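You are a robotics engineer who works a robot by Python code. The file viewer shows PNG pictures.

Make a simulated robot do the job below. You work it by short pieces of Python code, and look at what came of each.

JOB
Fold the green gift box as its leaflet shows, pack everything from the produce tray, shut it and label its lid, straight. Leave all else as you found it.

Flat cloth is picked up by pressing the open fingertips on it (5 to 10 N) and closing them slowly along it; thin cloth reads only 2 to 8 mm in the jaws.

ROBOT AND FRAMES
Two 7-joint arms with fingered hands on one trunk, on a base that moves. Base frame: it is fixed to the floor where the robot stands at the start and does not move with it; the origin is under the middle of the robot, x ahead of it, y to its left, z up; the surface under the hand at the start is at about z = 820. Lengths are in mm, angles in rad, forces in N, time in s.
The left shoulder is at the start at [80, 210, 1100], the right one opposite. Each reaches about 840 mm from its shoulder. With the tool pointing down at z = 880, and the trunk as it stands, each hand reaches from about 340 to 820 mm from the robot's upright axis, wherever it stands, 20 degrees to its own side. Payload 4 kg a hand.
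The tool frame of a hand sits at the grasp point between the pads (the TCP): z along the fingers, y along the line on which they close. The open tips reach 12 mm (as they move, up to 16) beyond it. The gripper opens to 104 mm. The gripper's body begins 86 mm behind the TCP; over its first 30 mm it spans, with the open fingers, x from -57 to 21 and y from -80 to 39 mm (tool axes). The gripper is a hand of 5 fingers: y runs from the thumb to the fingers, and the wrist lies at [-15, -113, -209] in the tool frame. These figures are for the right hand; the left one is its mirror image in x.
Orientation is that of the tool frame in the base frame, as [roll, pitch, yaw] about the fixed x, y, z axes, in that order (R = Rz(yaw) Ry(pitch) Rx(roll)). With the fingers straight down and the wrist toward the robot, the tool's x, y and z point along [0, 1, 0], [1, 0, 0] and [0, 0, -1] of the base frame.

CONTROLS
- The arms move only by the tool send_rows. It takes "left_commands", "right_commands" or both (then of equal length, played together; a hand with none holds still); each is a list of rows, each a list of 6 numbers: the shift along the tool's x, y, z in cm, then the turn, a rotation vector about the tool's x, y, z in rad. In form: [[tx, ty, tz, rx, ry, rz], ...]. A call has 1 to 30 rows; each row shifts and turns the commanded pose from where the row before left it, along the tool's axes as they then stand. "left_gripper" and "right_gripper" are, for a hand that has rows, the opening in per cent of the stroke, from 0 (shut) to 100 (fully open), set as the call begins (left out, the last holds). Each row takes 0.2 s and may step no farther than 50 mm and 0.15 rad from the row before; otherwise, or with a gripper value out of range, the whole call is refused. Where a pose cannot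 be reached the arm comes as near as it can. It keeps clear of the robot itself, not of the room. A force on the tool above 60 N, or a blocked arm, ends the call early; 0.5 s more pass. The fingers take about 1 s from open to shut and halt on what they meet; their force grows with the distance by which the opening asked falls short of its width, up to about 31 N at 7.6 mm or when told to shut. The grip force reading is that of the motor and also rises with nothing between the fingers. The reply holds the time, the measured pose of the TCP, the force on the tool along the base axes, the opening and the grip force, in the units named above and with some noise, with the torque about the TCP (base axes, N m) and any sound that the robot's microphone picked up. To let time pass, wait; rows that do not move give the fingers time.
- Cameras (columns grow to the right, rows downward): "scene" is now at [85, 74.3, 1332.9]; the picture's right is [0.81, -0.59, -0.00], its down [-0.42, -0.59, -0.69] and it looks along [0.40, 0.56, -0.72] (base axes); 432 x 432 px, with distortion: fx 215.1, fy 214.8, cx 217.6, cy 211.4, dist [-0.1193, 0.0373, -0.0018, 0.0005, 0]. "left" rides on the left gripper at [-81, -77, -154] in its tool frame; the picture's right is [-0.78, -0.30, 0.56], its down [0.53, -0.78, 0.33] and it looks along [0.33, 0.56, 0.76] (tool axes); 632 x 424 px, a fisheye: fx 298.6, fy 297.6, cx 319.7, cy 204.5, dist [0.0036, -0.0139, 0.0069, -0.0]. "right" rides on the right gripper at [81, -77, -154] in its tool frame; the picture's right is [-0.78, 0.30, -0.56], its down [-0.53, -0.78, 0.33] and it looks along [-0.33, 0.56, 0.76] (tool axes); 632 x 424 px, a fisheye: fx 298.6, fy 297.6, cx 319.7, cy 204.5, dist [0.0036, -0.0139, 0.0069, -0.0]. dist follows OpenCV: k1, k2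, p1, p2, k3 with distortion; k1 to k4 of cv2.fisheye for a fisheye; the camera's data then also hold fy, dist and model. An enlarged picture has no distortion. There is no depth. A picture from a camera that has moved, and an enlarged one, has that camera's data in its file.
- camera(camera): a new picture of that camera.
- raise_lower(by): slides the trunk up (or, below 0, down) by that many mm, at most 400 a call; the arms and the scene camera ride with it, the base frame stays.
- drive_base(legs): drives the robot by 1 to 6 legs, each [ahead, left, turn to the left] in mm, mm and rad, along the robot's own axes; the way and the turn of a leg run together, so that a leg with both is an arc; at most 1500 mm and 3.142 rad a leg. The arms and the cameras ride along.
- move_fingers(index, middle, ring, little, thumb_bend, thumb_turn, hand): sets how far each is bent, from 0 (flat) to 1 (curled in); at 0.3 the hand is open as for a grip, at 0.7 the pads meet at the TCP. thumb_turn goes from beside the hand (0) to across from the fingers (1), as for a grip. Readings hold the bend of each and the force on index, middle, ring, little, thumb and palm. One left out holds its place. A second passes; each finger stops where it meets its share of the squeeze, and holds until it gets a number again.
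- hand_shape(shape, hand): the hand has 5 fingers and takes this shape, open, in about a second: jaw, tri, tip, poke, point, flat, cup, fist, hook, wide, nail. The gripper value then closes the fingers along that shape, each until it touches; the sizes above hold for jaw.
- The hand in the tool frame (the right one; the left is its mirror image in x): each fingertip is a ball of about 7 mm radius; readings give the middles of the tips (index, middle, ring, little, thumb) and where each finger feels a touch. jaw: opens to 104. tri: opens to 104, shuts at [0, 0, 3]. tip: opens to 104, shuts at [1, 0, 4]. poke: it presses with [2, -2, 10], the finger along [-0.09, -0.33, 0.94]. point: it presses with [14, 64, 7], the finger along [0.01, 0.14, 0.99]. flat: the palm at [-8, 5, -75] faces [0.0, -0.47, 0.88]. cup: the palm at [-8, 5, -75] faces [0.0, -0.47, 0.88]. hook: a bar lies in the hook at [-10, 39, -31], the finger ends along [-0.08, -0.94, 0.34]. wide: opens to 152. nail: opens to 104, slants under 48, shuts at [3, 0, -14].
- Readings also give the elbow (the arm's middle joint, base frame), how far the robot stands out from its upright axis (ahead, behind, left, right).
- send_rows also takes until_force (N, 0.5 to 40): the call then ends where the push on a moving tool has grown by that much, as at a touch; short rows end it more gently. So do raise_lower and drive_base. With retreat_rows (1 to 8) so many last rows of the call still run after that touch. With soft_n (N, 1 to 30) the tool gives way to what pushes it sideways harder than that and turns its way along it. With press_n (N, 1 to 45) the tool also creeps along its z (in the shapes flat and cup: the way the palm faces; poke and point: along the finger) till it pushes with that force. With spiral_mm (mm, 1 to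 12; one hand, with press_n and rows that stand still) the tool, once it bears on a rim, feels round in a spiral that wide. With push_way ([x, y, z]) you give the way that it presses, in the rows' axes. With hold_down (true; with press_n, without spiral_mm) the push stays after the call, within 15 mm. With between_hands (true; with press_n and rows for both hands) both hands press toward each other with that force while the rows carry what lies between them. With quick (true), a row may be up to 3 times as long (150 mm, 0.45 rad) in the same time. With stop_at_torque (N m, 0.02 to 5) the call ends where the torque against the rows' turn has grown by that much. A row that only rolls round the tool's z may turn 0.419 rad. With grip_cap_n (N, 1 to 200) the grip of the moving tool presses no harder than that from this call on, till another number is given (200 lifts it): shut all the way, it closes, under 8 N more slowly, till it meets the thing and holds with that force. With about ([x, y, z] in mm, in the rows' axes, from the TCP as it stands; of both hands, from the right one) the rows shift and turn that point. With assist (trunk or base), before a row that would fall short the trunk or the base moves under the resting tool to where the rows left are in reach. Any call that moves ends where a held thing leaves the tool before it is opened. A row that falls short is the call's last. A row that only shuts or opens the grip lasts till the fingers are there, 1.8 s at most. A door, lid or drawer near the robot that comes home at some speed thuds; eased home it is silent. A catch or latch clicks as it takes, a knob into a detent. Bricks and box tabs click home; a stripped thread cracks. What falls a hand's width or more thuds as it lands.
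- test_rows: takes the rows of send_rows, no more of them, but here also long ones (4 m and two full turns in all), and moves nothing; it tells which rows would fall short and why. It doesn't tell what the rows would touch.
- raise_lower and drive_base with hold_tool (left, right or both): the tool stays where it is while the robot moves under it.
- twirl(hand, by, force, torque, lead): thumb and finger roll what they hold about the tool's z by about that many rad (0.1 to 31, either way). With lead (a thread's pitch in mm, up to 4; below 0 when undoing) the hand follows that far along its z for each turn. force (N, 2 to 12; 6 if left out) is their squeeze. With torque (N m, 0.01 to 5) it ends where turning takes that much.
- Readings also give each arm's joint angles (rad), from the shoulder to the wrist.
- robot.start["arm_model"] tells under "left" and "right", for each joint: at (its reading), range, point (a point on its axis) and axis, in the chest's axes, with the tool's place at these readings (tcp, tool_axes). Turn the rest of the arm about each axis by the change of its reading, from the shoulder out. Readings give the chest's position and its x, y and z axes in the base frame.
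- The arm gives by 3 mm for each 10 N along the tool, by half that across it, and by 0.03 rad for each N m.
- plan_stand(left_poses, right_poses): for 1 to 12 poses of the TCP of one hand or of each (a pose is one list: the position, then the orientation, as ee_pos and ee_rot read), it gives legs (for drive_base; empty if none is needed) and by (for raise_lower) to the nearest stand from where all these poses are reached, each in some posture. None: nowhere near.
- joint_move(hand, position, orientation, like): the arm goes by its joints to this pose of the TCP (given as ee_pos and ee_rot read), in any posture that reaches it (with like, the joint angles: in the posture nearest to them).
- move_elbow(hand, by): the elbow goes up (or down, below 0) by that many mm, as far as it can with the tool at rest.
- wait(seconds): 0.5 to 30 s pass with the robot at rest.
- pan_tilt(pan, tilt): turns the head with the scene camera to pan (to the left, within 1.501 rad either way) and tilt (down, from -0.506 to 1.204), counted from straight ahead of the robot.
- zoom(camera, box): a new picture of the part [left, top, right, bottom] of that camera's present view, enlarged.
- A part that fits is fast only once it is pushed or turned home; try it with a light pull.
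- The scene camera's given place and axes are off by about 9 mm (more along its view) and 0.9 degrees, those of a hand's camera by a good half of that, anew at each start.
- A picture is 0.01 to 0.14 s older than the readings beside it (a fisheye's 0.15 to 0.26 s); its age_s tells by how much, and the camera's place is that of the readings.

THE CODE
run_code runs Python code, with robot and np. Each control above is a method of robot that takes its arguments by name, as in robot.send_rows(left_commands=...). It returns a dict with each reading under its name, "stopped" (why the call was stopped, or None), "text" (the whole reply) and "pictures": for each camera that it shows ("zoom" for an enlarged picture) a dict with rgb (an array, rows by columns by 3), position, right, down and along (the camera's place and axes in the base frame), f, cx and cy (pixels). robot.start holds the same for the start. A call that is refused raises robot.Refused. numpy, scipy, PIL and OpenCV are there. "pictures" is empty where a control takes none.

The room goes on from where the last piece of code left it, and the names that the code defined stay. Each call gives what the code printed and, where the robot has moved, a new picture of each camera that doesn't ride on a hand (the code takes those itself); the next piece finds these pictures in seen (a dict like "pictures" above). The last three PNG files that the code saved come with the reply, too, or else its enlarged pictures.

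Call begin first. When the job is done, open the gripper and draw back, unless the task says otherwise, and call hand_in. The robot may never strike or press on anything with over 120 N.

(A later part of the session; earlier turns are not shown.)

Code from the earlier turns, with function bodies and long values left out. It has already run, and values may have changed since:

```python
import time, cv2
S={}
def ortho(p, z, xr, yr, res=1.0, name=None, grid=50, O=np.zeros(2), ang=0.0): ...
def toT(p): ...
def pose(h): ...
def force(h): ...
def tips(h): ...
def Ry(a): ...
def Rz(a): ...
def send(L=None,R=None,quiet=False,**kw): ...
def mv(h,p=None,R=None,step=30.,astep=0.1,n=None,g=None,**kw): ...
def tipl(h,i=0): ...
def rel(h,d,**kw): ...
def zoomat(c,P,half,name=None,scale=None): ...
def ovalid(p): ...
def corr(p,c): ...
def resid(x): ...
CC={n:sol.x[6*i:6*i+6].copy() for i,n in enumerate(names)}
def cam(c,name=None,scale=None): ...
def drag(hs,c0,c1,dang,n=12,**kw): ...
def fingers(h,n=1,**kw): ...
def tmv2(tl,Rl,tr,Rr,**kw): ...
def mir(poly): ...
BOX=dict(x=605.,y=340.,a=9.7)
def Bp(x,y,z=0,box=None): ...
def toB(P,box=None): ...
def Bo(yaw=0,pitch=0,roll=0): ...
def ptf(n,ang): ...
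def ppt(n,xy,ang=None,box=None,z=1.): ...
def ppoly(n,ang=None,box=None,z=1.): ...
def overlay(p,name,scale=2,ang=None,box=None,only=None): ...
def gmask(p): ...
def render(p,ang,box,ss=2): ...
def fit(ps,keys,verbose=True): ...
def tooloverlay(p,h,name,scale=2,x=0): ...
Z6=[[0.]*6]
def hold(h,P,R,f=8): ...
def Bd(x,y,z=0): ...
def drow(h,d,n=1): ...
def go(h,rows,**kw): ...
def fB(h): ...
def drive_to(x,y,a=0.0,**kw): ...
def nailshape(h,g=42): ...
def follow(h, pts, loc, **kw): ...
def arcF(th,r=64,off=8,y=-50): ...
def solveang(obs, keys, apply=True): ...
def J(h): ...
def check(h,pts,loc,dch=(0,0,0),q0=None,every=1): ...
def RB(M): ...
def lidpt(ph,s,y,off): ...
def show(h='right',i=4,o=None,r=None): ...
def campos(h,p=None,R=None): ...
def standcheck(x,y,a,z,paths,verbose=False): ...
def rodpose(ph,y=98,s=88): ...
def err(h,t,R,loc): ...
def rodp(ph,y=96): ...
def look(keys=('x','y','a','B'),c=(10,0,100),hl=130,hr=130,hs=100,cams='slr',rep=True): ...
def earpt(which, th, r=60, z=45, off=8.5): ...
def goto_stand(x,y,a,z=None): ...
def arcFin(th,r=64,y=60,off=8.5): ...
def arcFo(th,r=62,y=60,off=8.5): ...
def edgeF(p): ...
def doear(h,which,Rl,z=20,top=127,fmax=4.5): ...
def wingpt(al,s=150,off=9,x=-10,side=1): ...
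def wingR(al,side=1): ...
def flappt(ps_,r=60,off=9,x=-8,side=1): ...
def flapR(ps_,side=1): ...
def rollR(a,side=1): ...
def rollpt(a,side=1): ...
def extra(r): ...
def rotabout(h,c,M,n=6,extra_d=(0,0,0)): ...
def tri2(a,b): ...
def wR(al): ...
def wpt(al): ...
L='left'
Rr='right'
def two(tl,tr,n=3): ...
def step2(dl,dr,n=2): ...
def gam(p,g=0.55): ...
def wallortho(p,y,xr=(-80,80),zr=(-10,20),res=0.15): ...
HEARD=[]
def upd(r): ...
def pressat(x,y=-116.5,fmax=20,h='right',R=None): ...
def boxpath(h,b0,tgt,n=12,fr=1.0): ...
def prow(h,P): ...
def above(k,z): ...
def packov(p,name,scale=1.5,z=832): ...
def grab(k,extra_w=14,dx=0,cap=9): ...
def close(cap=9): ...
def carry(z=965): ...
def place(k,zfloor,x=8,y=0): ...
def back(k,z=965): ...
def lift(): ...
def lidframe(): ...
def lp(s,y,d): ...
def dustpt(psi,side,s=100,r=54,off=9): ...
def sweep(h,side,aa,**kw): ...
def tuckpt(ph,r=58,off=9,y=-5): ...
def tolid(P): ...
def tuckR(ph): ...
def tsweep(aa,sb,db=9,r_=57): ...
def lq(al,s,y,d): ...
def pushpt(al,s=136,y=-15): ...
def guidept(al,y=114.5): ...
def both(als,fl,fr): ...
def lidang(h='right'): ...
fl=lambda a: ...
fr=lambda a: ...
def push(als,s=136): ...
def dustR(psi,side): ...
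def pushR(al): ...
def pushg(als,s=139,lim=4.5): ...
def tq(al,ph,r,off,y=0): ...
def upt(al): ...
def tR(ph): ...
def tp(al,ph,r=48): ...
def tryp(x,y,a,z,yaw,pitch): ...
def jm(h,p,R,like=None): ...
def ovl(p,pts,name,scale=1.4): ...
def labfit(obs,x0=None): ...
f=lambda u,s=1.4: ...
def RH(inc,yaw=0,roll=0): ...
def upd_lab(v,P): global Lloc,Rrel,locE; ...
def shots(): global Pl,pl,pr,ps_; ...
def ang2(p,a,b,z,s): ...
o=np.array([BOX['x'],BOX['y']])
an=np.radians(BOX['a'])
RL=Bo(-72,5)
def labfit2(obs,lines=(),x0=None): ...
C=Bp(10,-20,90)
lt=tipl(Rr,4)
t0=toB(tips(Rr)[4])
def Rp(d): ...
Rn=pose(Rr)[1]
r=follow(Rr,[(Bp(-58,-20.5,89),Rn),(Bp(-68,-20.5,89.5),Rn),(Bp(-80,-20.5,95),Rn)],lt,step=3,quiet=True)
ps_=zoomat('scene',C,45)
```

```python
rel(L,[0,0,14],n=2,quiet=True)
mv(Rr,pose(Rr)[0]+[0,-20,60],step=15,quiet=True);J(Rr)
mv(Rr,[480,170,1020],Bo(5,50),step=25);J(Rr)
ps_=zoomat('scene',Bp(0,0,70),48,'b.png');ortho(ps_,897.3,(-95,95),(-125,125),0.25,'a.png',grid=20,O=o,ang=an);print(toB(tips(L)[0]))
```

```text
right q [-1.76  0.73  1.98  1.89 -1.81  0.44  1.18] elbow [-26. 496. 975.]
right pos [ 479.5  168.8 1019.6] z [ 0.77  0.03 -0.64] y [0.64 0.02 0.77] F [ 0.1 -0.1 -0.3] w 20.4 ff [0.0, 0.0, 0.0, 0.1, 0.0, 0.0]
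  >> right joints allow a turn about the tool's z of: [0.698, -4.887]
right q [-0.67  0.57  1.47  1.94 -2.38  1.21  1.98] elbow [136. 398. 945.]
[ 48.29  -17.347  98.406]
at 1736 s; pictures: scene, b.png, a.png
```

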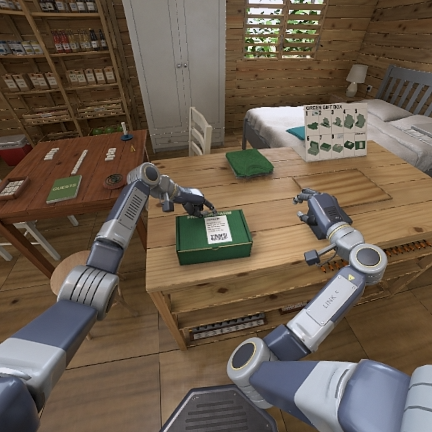

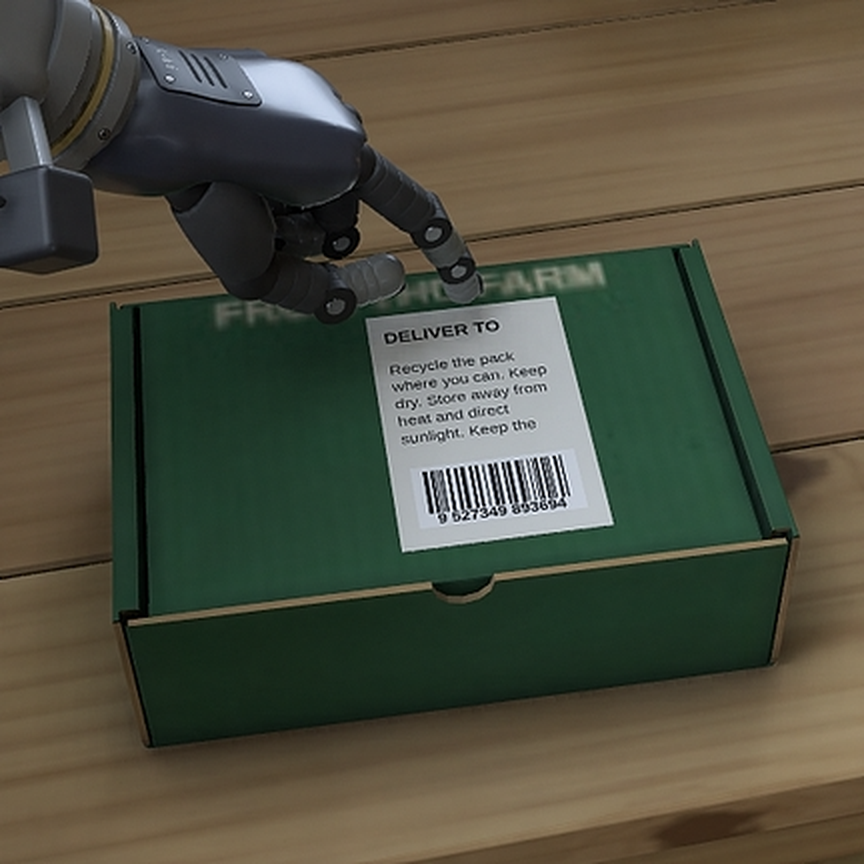

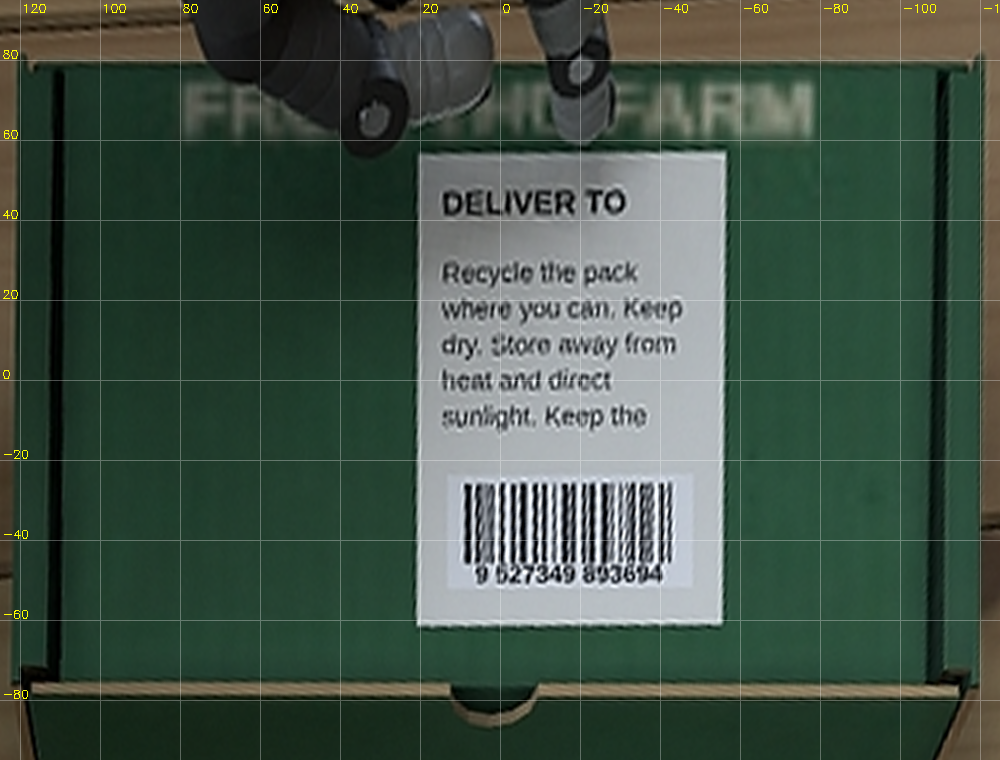

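```python
lp=tipl(L)
def corners(p):
    im=ortho(p,897.3,(-95,95),(-125,125),0.25,None,grid=0,O=o,ang=an)
    g=im.astype(float).min(2);m=(g>70).astype(np.uint8);m[:130]=0;m[660:]=0;m[:,:380]=0;m[:,780:]=0
    cs,_=cv2.findContours(m,cv2.RETR_EXTERNAL,cv2.CHAIN_APPROX_NONE);c=max(cs,key=cv2.contourArea)
    (cx,cy),(w,h),a=cv2.minAreaRect(c)
    return round(95-cy*.25,1),round(125-cx*.25,1),round(w*.25,1),round(h*.25,1),round(a,2)
print(corners(ps_))
follow(L,[(Bp(-2,-18,98),RL)],lp,step=15,quiet=True)
r=go(L,drow(L,[0,0,-17],9),until_force=1.0,quiet=True);print(toB(tips(L)[0]).round(1),force(L).round(1),S['left_finger forces'])
dn=[float(x) for x in pose(L)[1].T@np.array([0,0,-1.])]
r=go(L,Z6*2+drow(L,Bd(0,-4,0),4)+Z6,press_n=1.5,push_way=dn,quiet=True);print(toB(tips(L)[0]).round(1),fB(L).round(1),S['left_finger forces'],r['stopped'])
rel(L,[0,0,15],n=2,quiet=True)
follow(L,[(Bp(40,10,130),RL)],lp,step=20,quiet=True)
ps_=zoomat('scene',Bp(0,0,70),48,'b.png');ortho(ps_,897.3,(-95,95),(-125,125),0.25,'a.png',grid=20,O=o,ang=an);print(corners(ps_))
```

```text
(-2.1, -17.7, 77.3, 119.6, 0.27)
[ -1.7 -23.2  84.6] [-0.6  0.7  0.1] [1.0, 0.0, 0.0, 0.0, 0.1, 0.0]
[ -1.8 -22.9  84.6] [-0.3  1.   2.5] [1.5, 0.0, 0.0, 0.0, 0.0, 0.0] None
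(-2.1, -17.6, 77.4, 119.5, 0.21)
at 1743 s; pictures: scene, b.png, a.png
```

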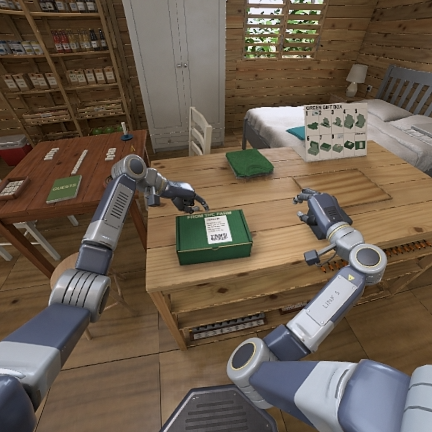

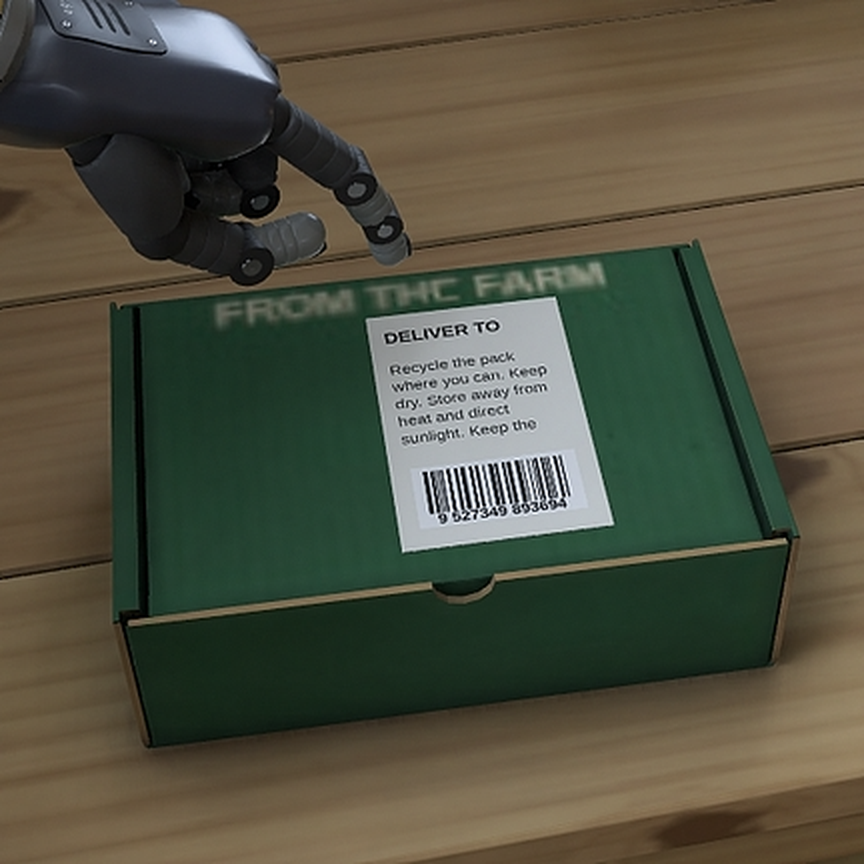

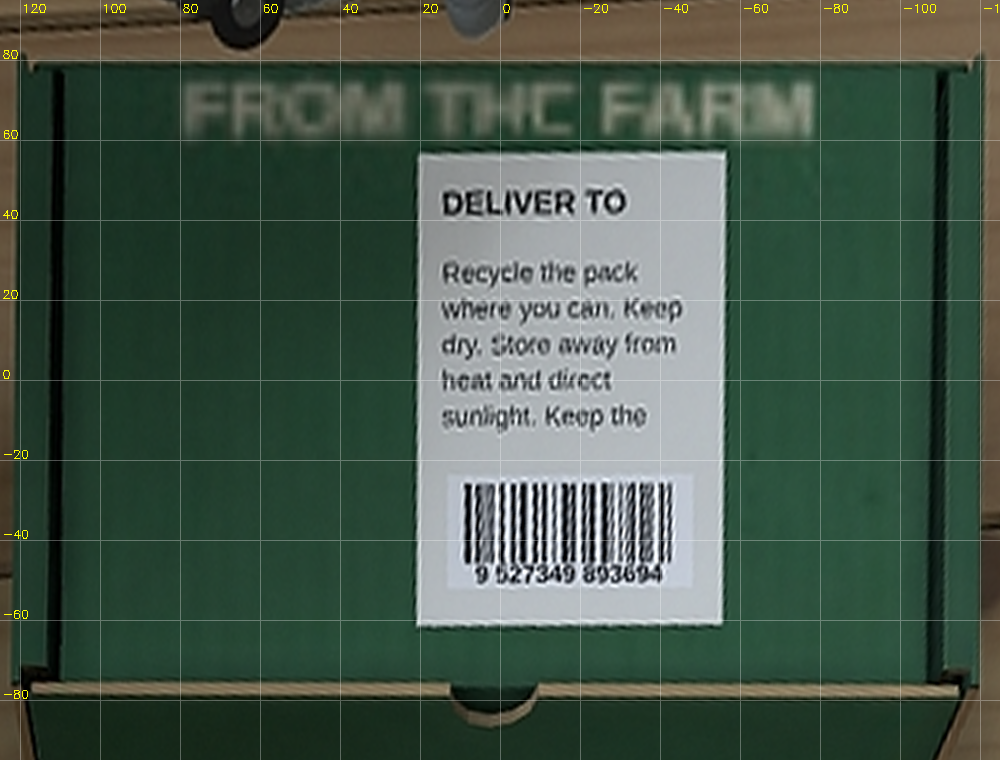

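```python
def pressat(x,y,F=6,n=7):
    follow(L,[(Bp(x,y,95),RL)],lp,step=20,quiet=True)
    r=go(L,drow(L,[0,0,-14],5),until_force=1.5,quiet=True)
    dn=[float(x) for x in pose(L)[1].T@np.array([0,0,-1.])]
    r=go(L,Z6*n,press_n=F,push_way=dn,quiet=True);print((x,y),toB(tips(L)[0]).round(1),fB(L).round(1),S['left_finger forces'],r['stopped'])
    rel(L,[0,0,15],n=2,quiet=True)
pressat(-2,-16,8,9)
follow(L,[(Bp(40,10,130),RL)],lp,step=20,quiet=True)
ps_=zoomat('scene',Bp(0,0,70),48,'b.png');print(corners(ps_))
```

```text
(-2, -16) [ -3.  -17.6  83.8] [0.2 2.  7.7] [7.5, 0.0, 0.0, 0.0, 0.0, 0.0] None
(-2.1, -17.8, 119.2, 77.5, 90.0)
at 1751 s; pictures: scene, b.png
```

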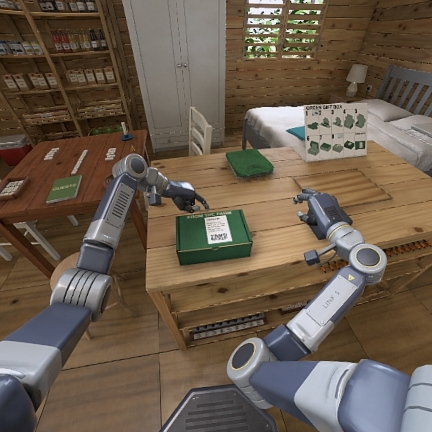

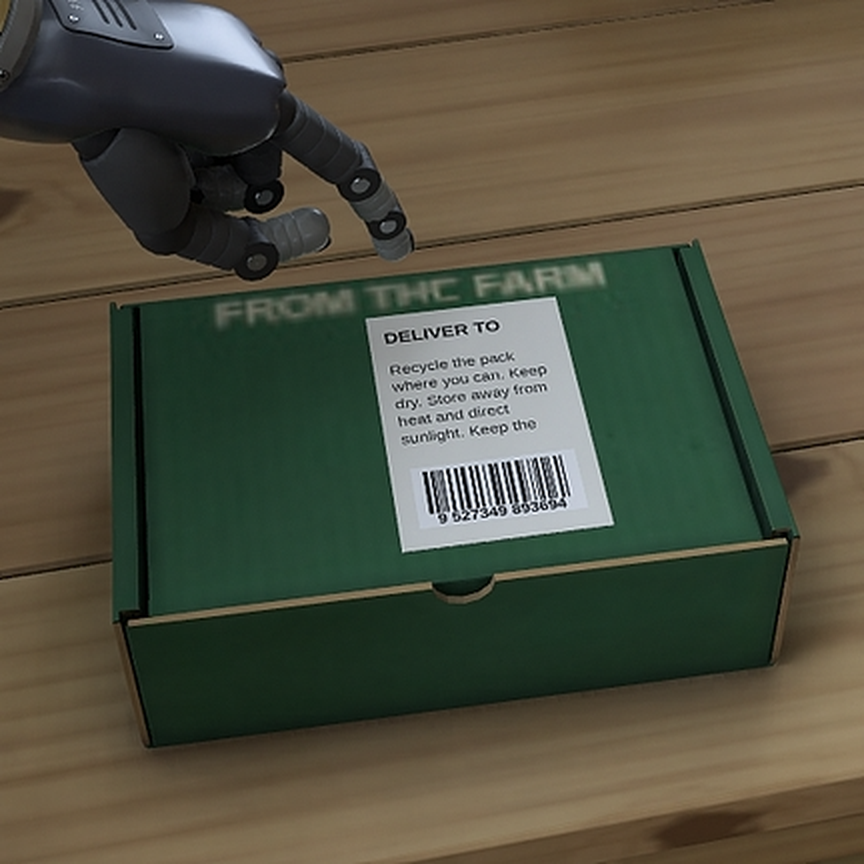

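```python
for x,y in [(42,9),(42,-16),(42,-41),(-2,-41),(-46,-41),(-46,-16),(-46,9),(-2,9)]:
    pressat(x,y,6,6)
follow(L,[(Bp(40,30,140),RL)],lp,step=20,quiet=True)
ps_=zoomat('scene',Bp(0,0,70),48,'b.png');print(corners(ps_));J(L)
```

```text
(42, 9) [39.3  7.5 83.2] [0.3 0.9 4.9] [5.5, 0.0, 0.0, 0.0, 0.1, 0.0] None
(42, -16) [ 40.5 -18.8  84.7] [-0.5  0.9  5.6] [5.9, 0.1, 0.0, 0.1, 0.0, 0.0] None
(42, -41) [ 41.7 -42.1  85.3] [0.2 1.3 3.7] [4.0, 0.0, 0.0, 0.0, 0.0, 0.0] None
(-2, -41) [ -1.4 -44.6  83.8] [-1.   0.8  5.3] [5.3, 0.0, 0.0, 0.0, 0.1, 0.0] None
(-46, -41) [-47.1 -42.1  82.5] [-0.1  0.9  5.2] [5.8, 0.0, 0.1, 0.0, 0.0, 0.0] None
(-46, -16) [-46.6 -18.6  83.4] [-0.6  1.1  6.3] [5.4, 0.1, 0.1, 0.1, 0.1, 0.1] None
(-46, 9) [-48.5   6.7  83.4] [-0.9  0.4  5.9] [5.6, 0.0, 0.1, 0.0, 0.0, 0.1] None
(-2, 9) [ 0.4  5.9 83.4] [-0.1  0.3  4.9] [4.7, 0.0, 0.0, 0.0, 0.1, 0.0] None
(-2.1, -17.8, 77.4, 119.6, 0.24)
left q [ 0.08  1.07 -0.32  0.88  0.91 -1.48 -0.94] elbow [ 307.  715. 1038.]
at 1793 s; pictures: scene, b.png
```

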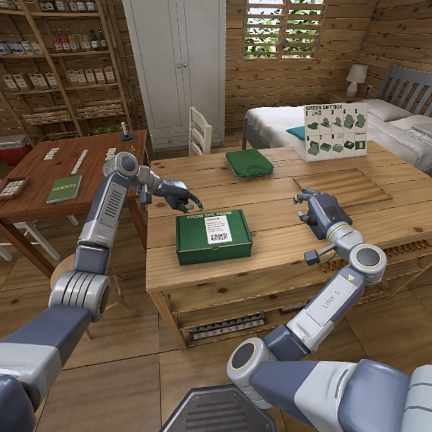

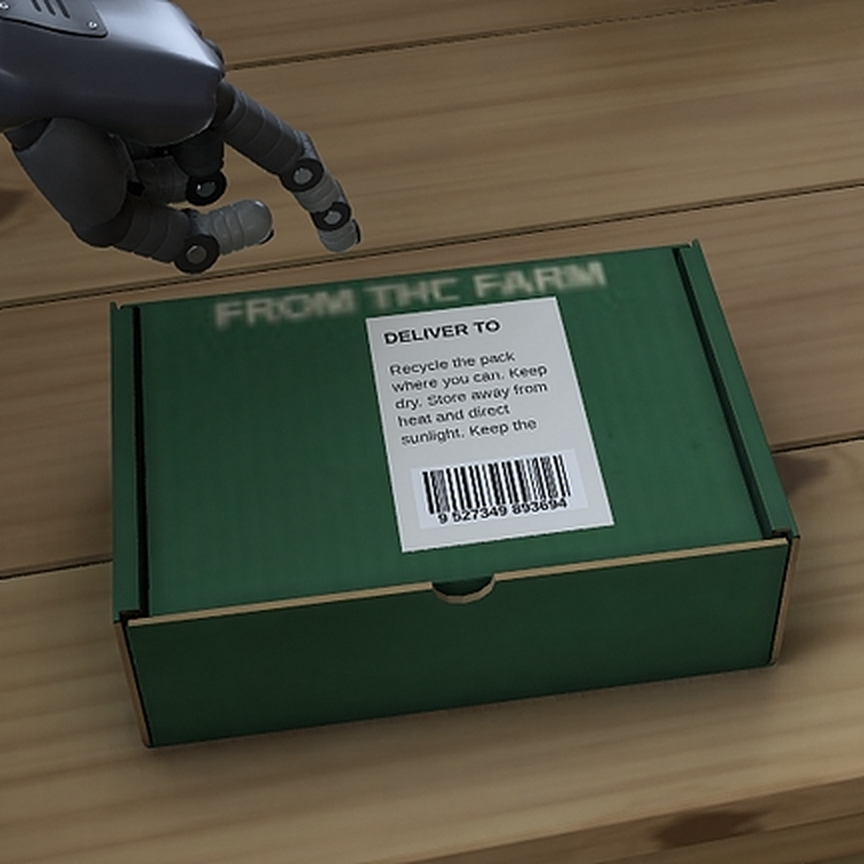

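```python
follow(L,[(Bp(-4,-14,95),RL)],lp,step=20,quiet=True)
r=go(L,drow(L,[0,0,-14],7),until_force=1.0,quiet=True)
dn=[float(x) for x in pose(L)[1].T@np.array([0,0,-1.])]
r=go(L,Z6*3,press_n=1.5,push_way=dn,quiet=True);print(toB(tips(L)[0]).round(1),fB(L).round(1),S['left_finger forces'])
r=go(L,drow(L,Bd(4,-8,0),6)+Z6*2,press_n=1.5,push_way=dn,quiet=True);print(toB(tips(L)[0]).round(1),fB(L).round(1),S['left_finger forces'],r['stopped'])
pz=zoomat('scene',Bp(0,0,70),48,'a.png')
rel(L,[0,0,15],n=2,quiet=True)
follow(L,[(Bp(40,30,140),RL)],lp,step=20,quiet=True)
ps_=zoomat('scene',Bp(0,0,70),48,'b.png');print(corners(ps_))
```

```text
[ -6.  -15.4  85.4] [0.3 0.2 0.6] [0.4, 0.0, 0.1, 0.0, 0.0, 0.0]
[ -1.9 -23.1  85.5] [-0.5  1.1  1.3] [1.7, 0.1, 0.0, 0.1, 0.1, 0.0] None
(-2.1, -17.8, 77.5, 119.6, 0.26)
at 1801 s; pictures: scene, a.png, b.png
```

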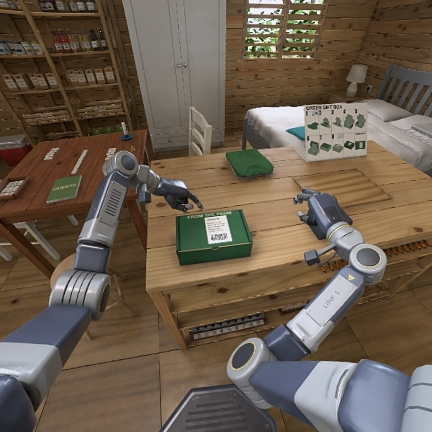

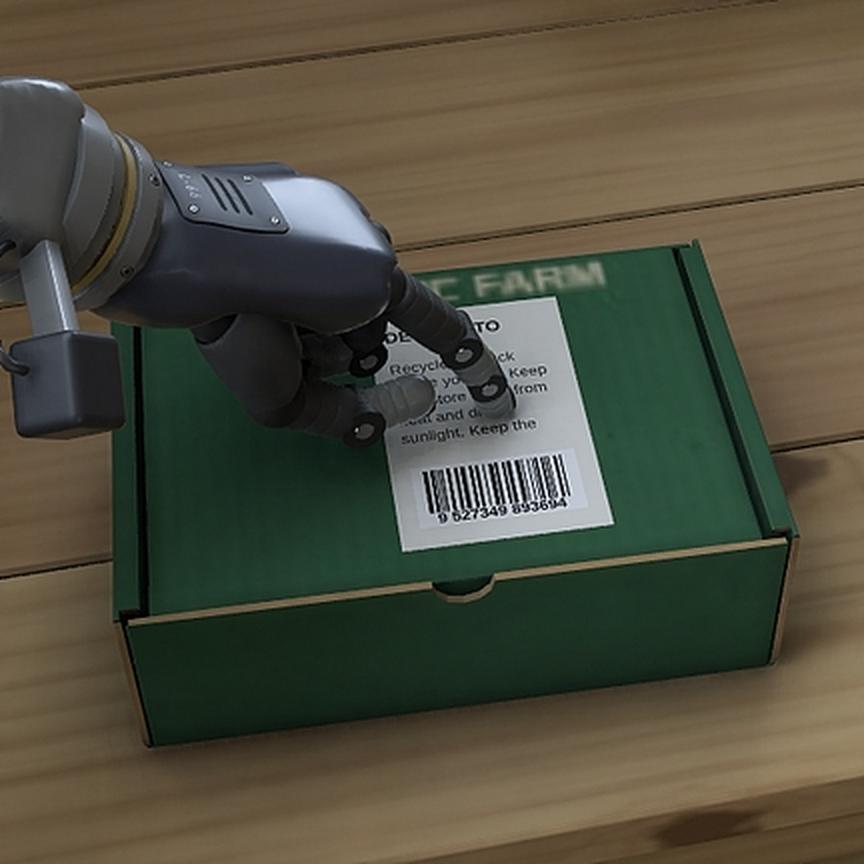

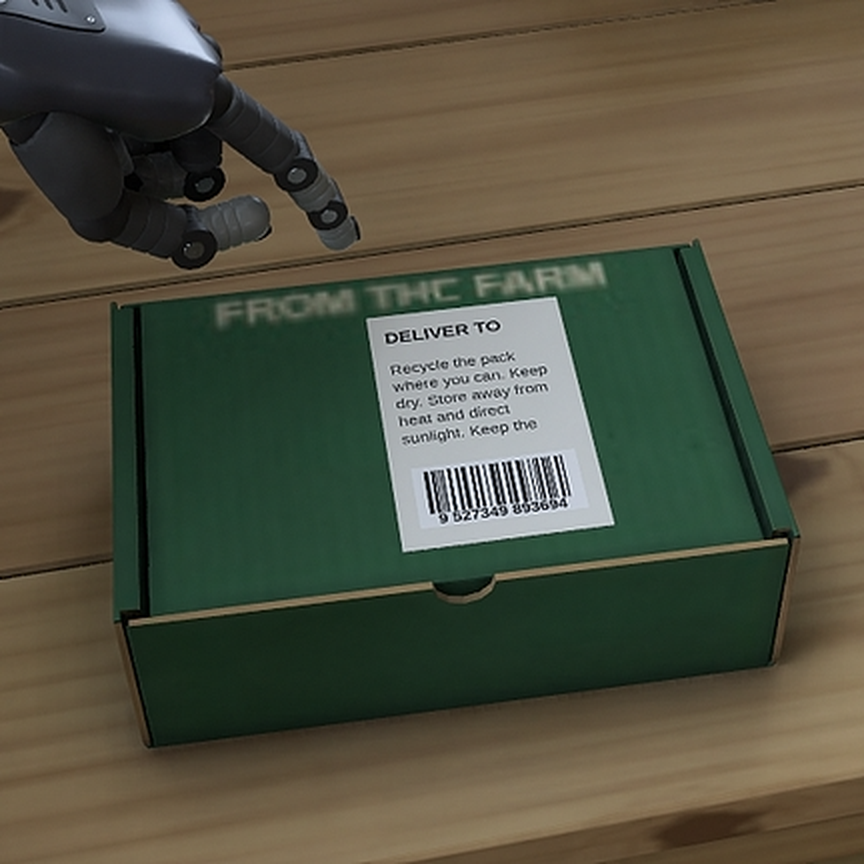

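```python
follow(L,[(Bp(0,100,220),RL),([380,600,1050],Bo(-45,20))],lp,step=25,quiet=True);J(L)
mv(Rr,[420,190,1060],Bo(15,45),step=25,quiet=True);J(Rr)
upd(robot.hand_shape(shape='jaw',hand=L));upd(robot.hand_shape(shape='jaw',hand=Rr))
send(L=Z6*3,R=Z6*3,left_gripper=100,right_gripper=100,grip_cap_n=200)
upd(robot.wait(seconds=5))
pl=zoomat('left',Bp(0,0,50),130,'a.png')
zoomat('scene',[680,-150,850],75,'b.png')
zoomat('scene',Bp(0,0,60),48,'c.png')
print(pose(L)[0],pose(Rr)[0],HEARD)
```

```text
left q [ 0.53  0.34 -0.01  2.33  1.02 -1.93 -0.48] elbow [125. 745. 905.]
right q [-0.41  0.61  1.29  2.11 -2.4   1.68  2.15] elbow [166. 365. 948.]
left pos [ 348.4  652.8 1026.3] z [ 0.23 -0.25 -0.94] y [ 0.64 -0.69  0.34] F [ 0.4 -0.1 -0.4] w 97.1 ff [0.0, 0.0, 0.1, 0.0, 0.1, 0.0]
right pos [ 419.9  190.3 1058.4] z [ 0.69  0.15 -0.71] y [0.69 0.15 0.7 ] F [ 0.3  0.1 -0.4] w 98.4 ff [0.0, 0.0, 0.0, 0.0, 0.0, 0.1]
  >> left joints allow a turn about the tool's z of: [3.665, -0.524]
  >> right joints allow a turn about the tool's z of: [0.524, -5.061]
[ 348.403  652.814 1026.3  ] [ 419.944  190.261 1058.4  ] []
at 1818 s; pictures: scene, a.png, b.png, c.png
```

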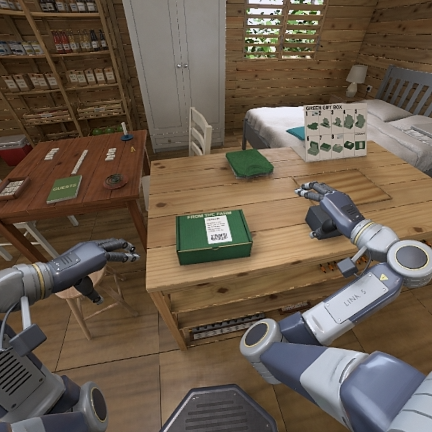

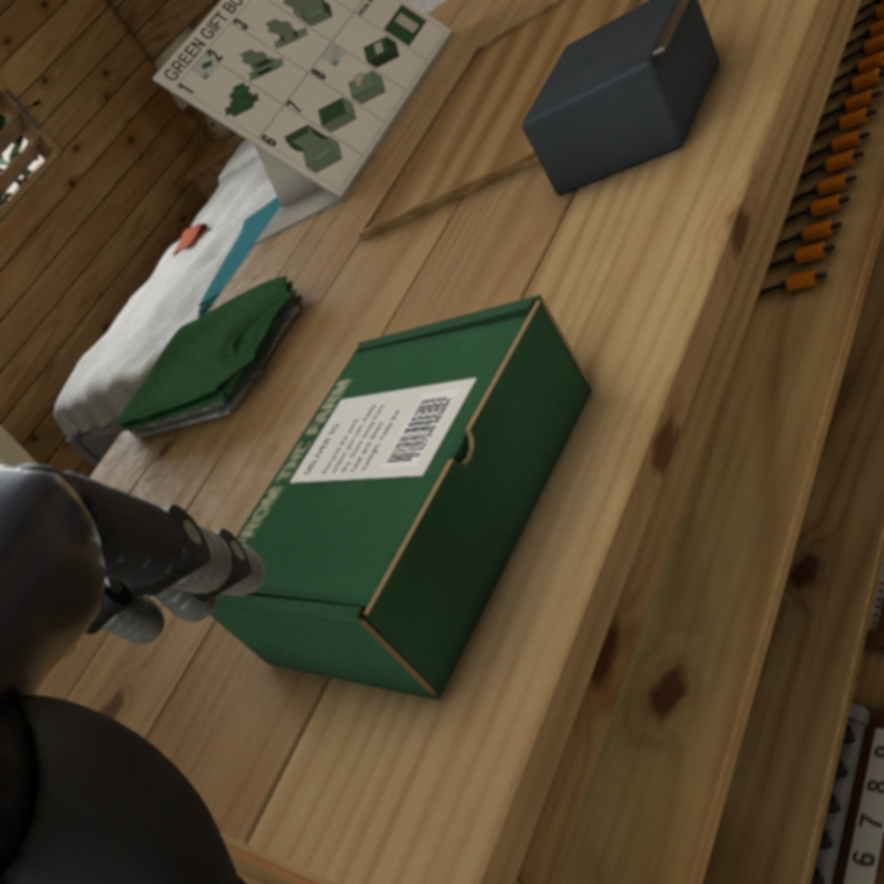

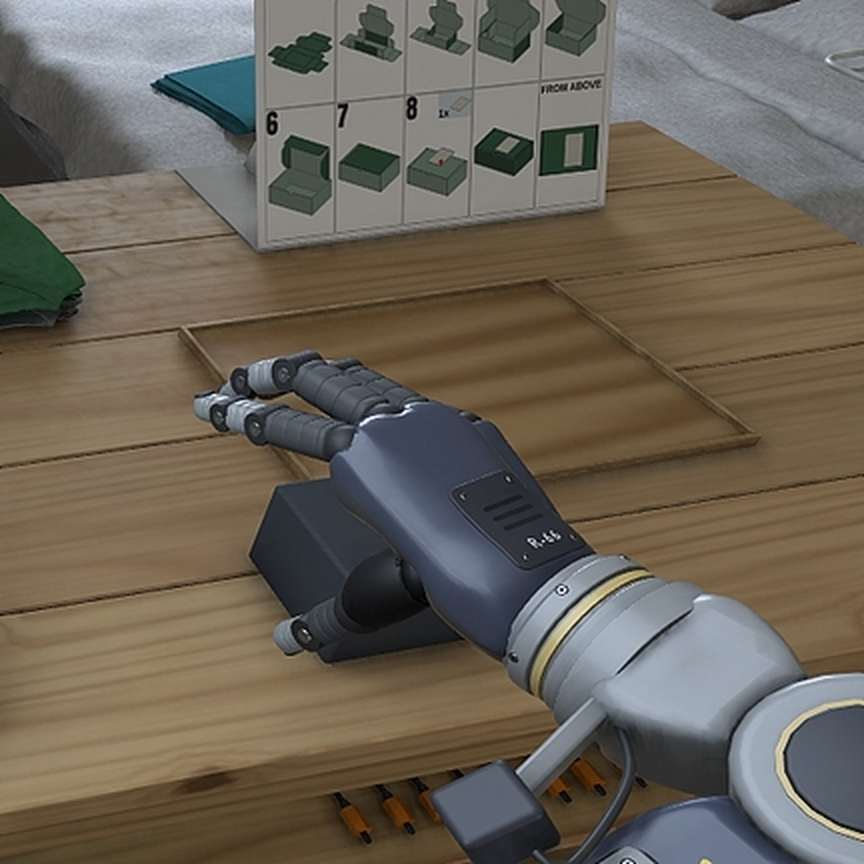

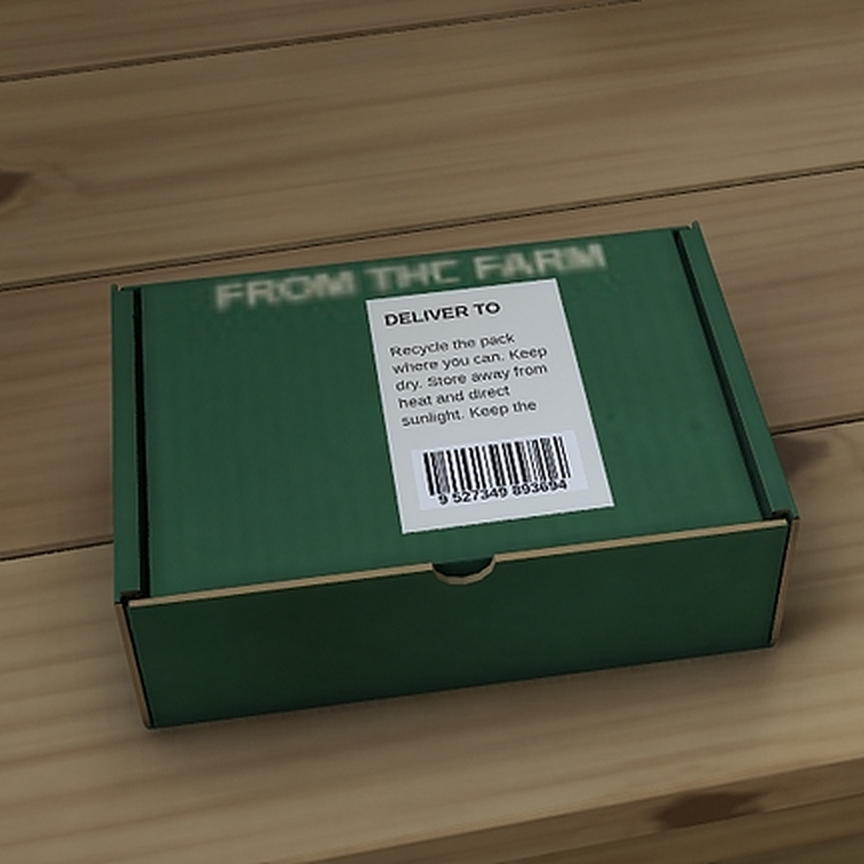

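```python
drive_to(-110,250,0)
upd(robot.pan_tilt(pan=0.0,tilt=0.75))
p0_=corr(toT(robot.start['pictures']['scene']),CC['scene']);p1_=cam('scene')
ortho(p0_,822,(380,1250),(-650,700),1.4,'a.png',grid=100);ortho(p1_,822,(380,1250),(-650,700),1.4,'b.png',grid=100);
```

```text
base (array([-110.628,  247.432]), 0.0010000000000000009) None
at 1825 s; pictures: scene, a.png, b.png
```

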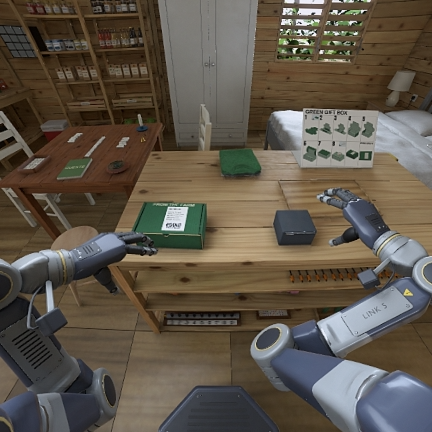

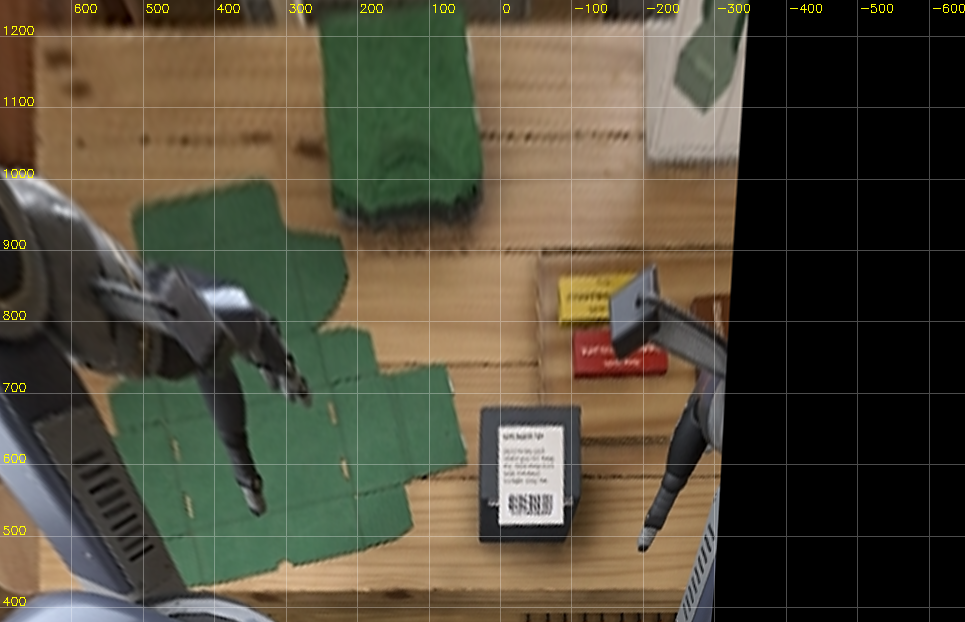

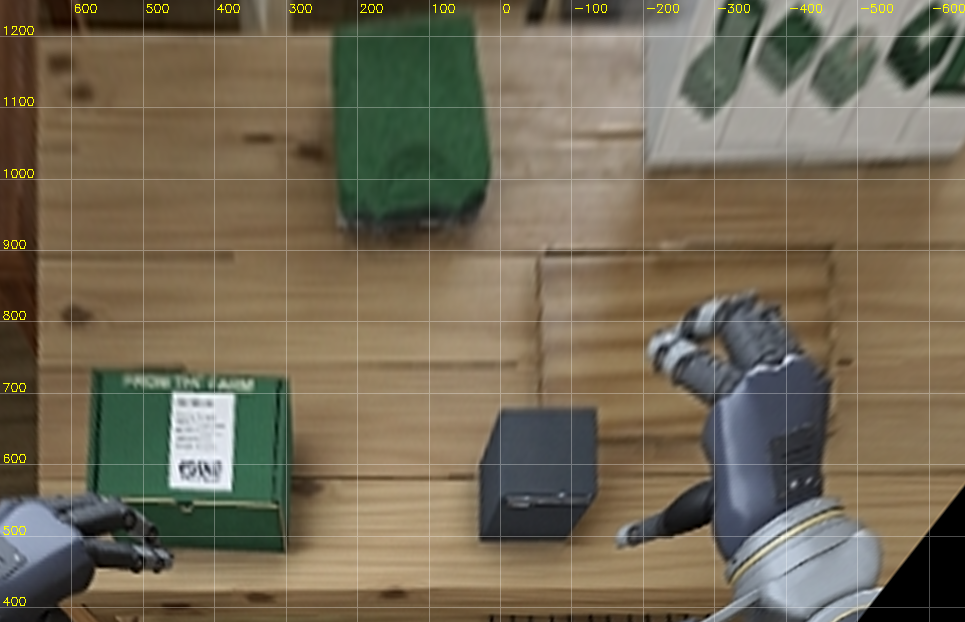

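Request:
hand_in()

```text
Handed in.
```

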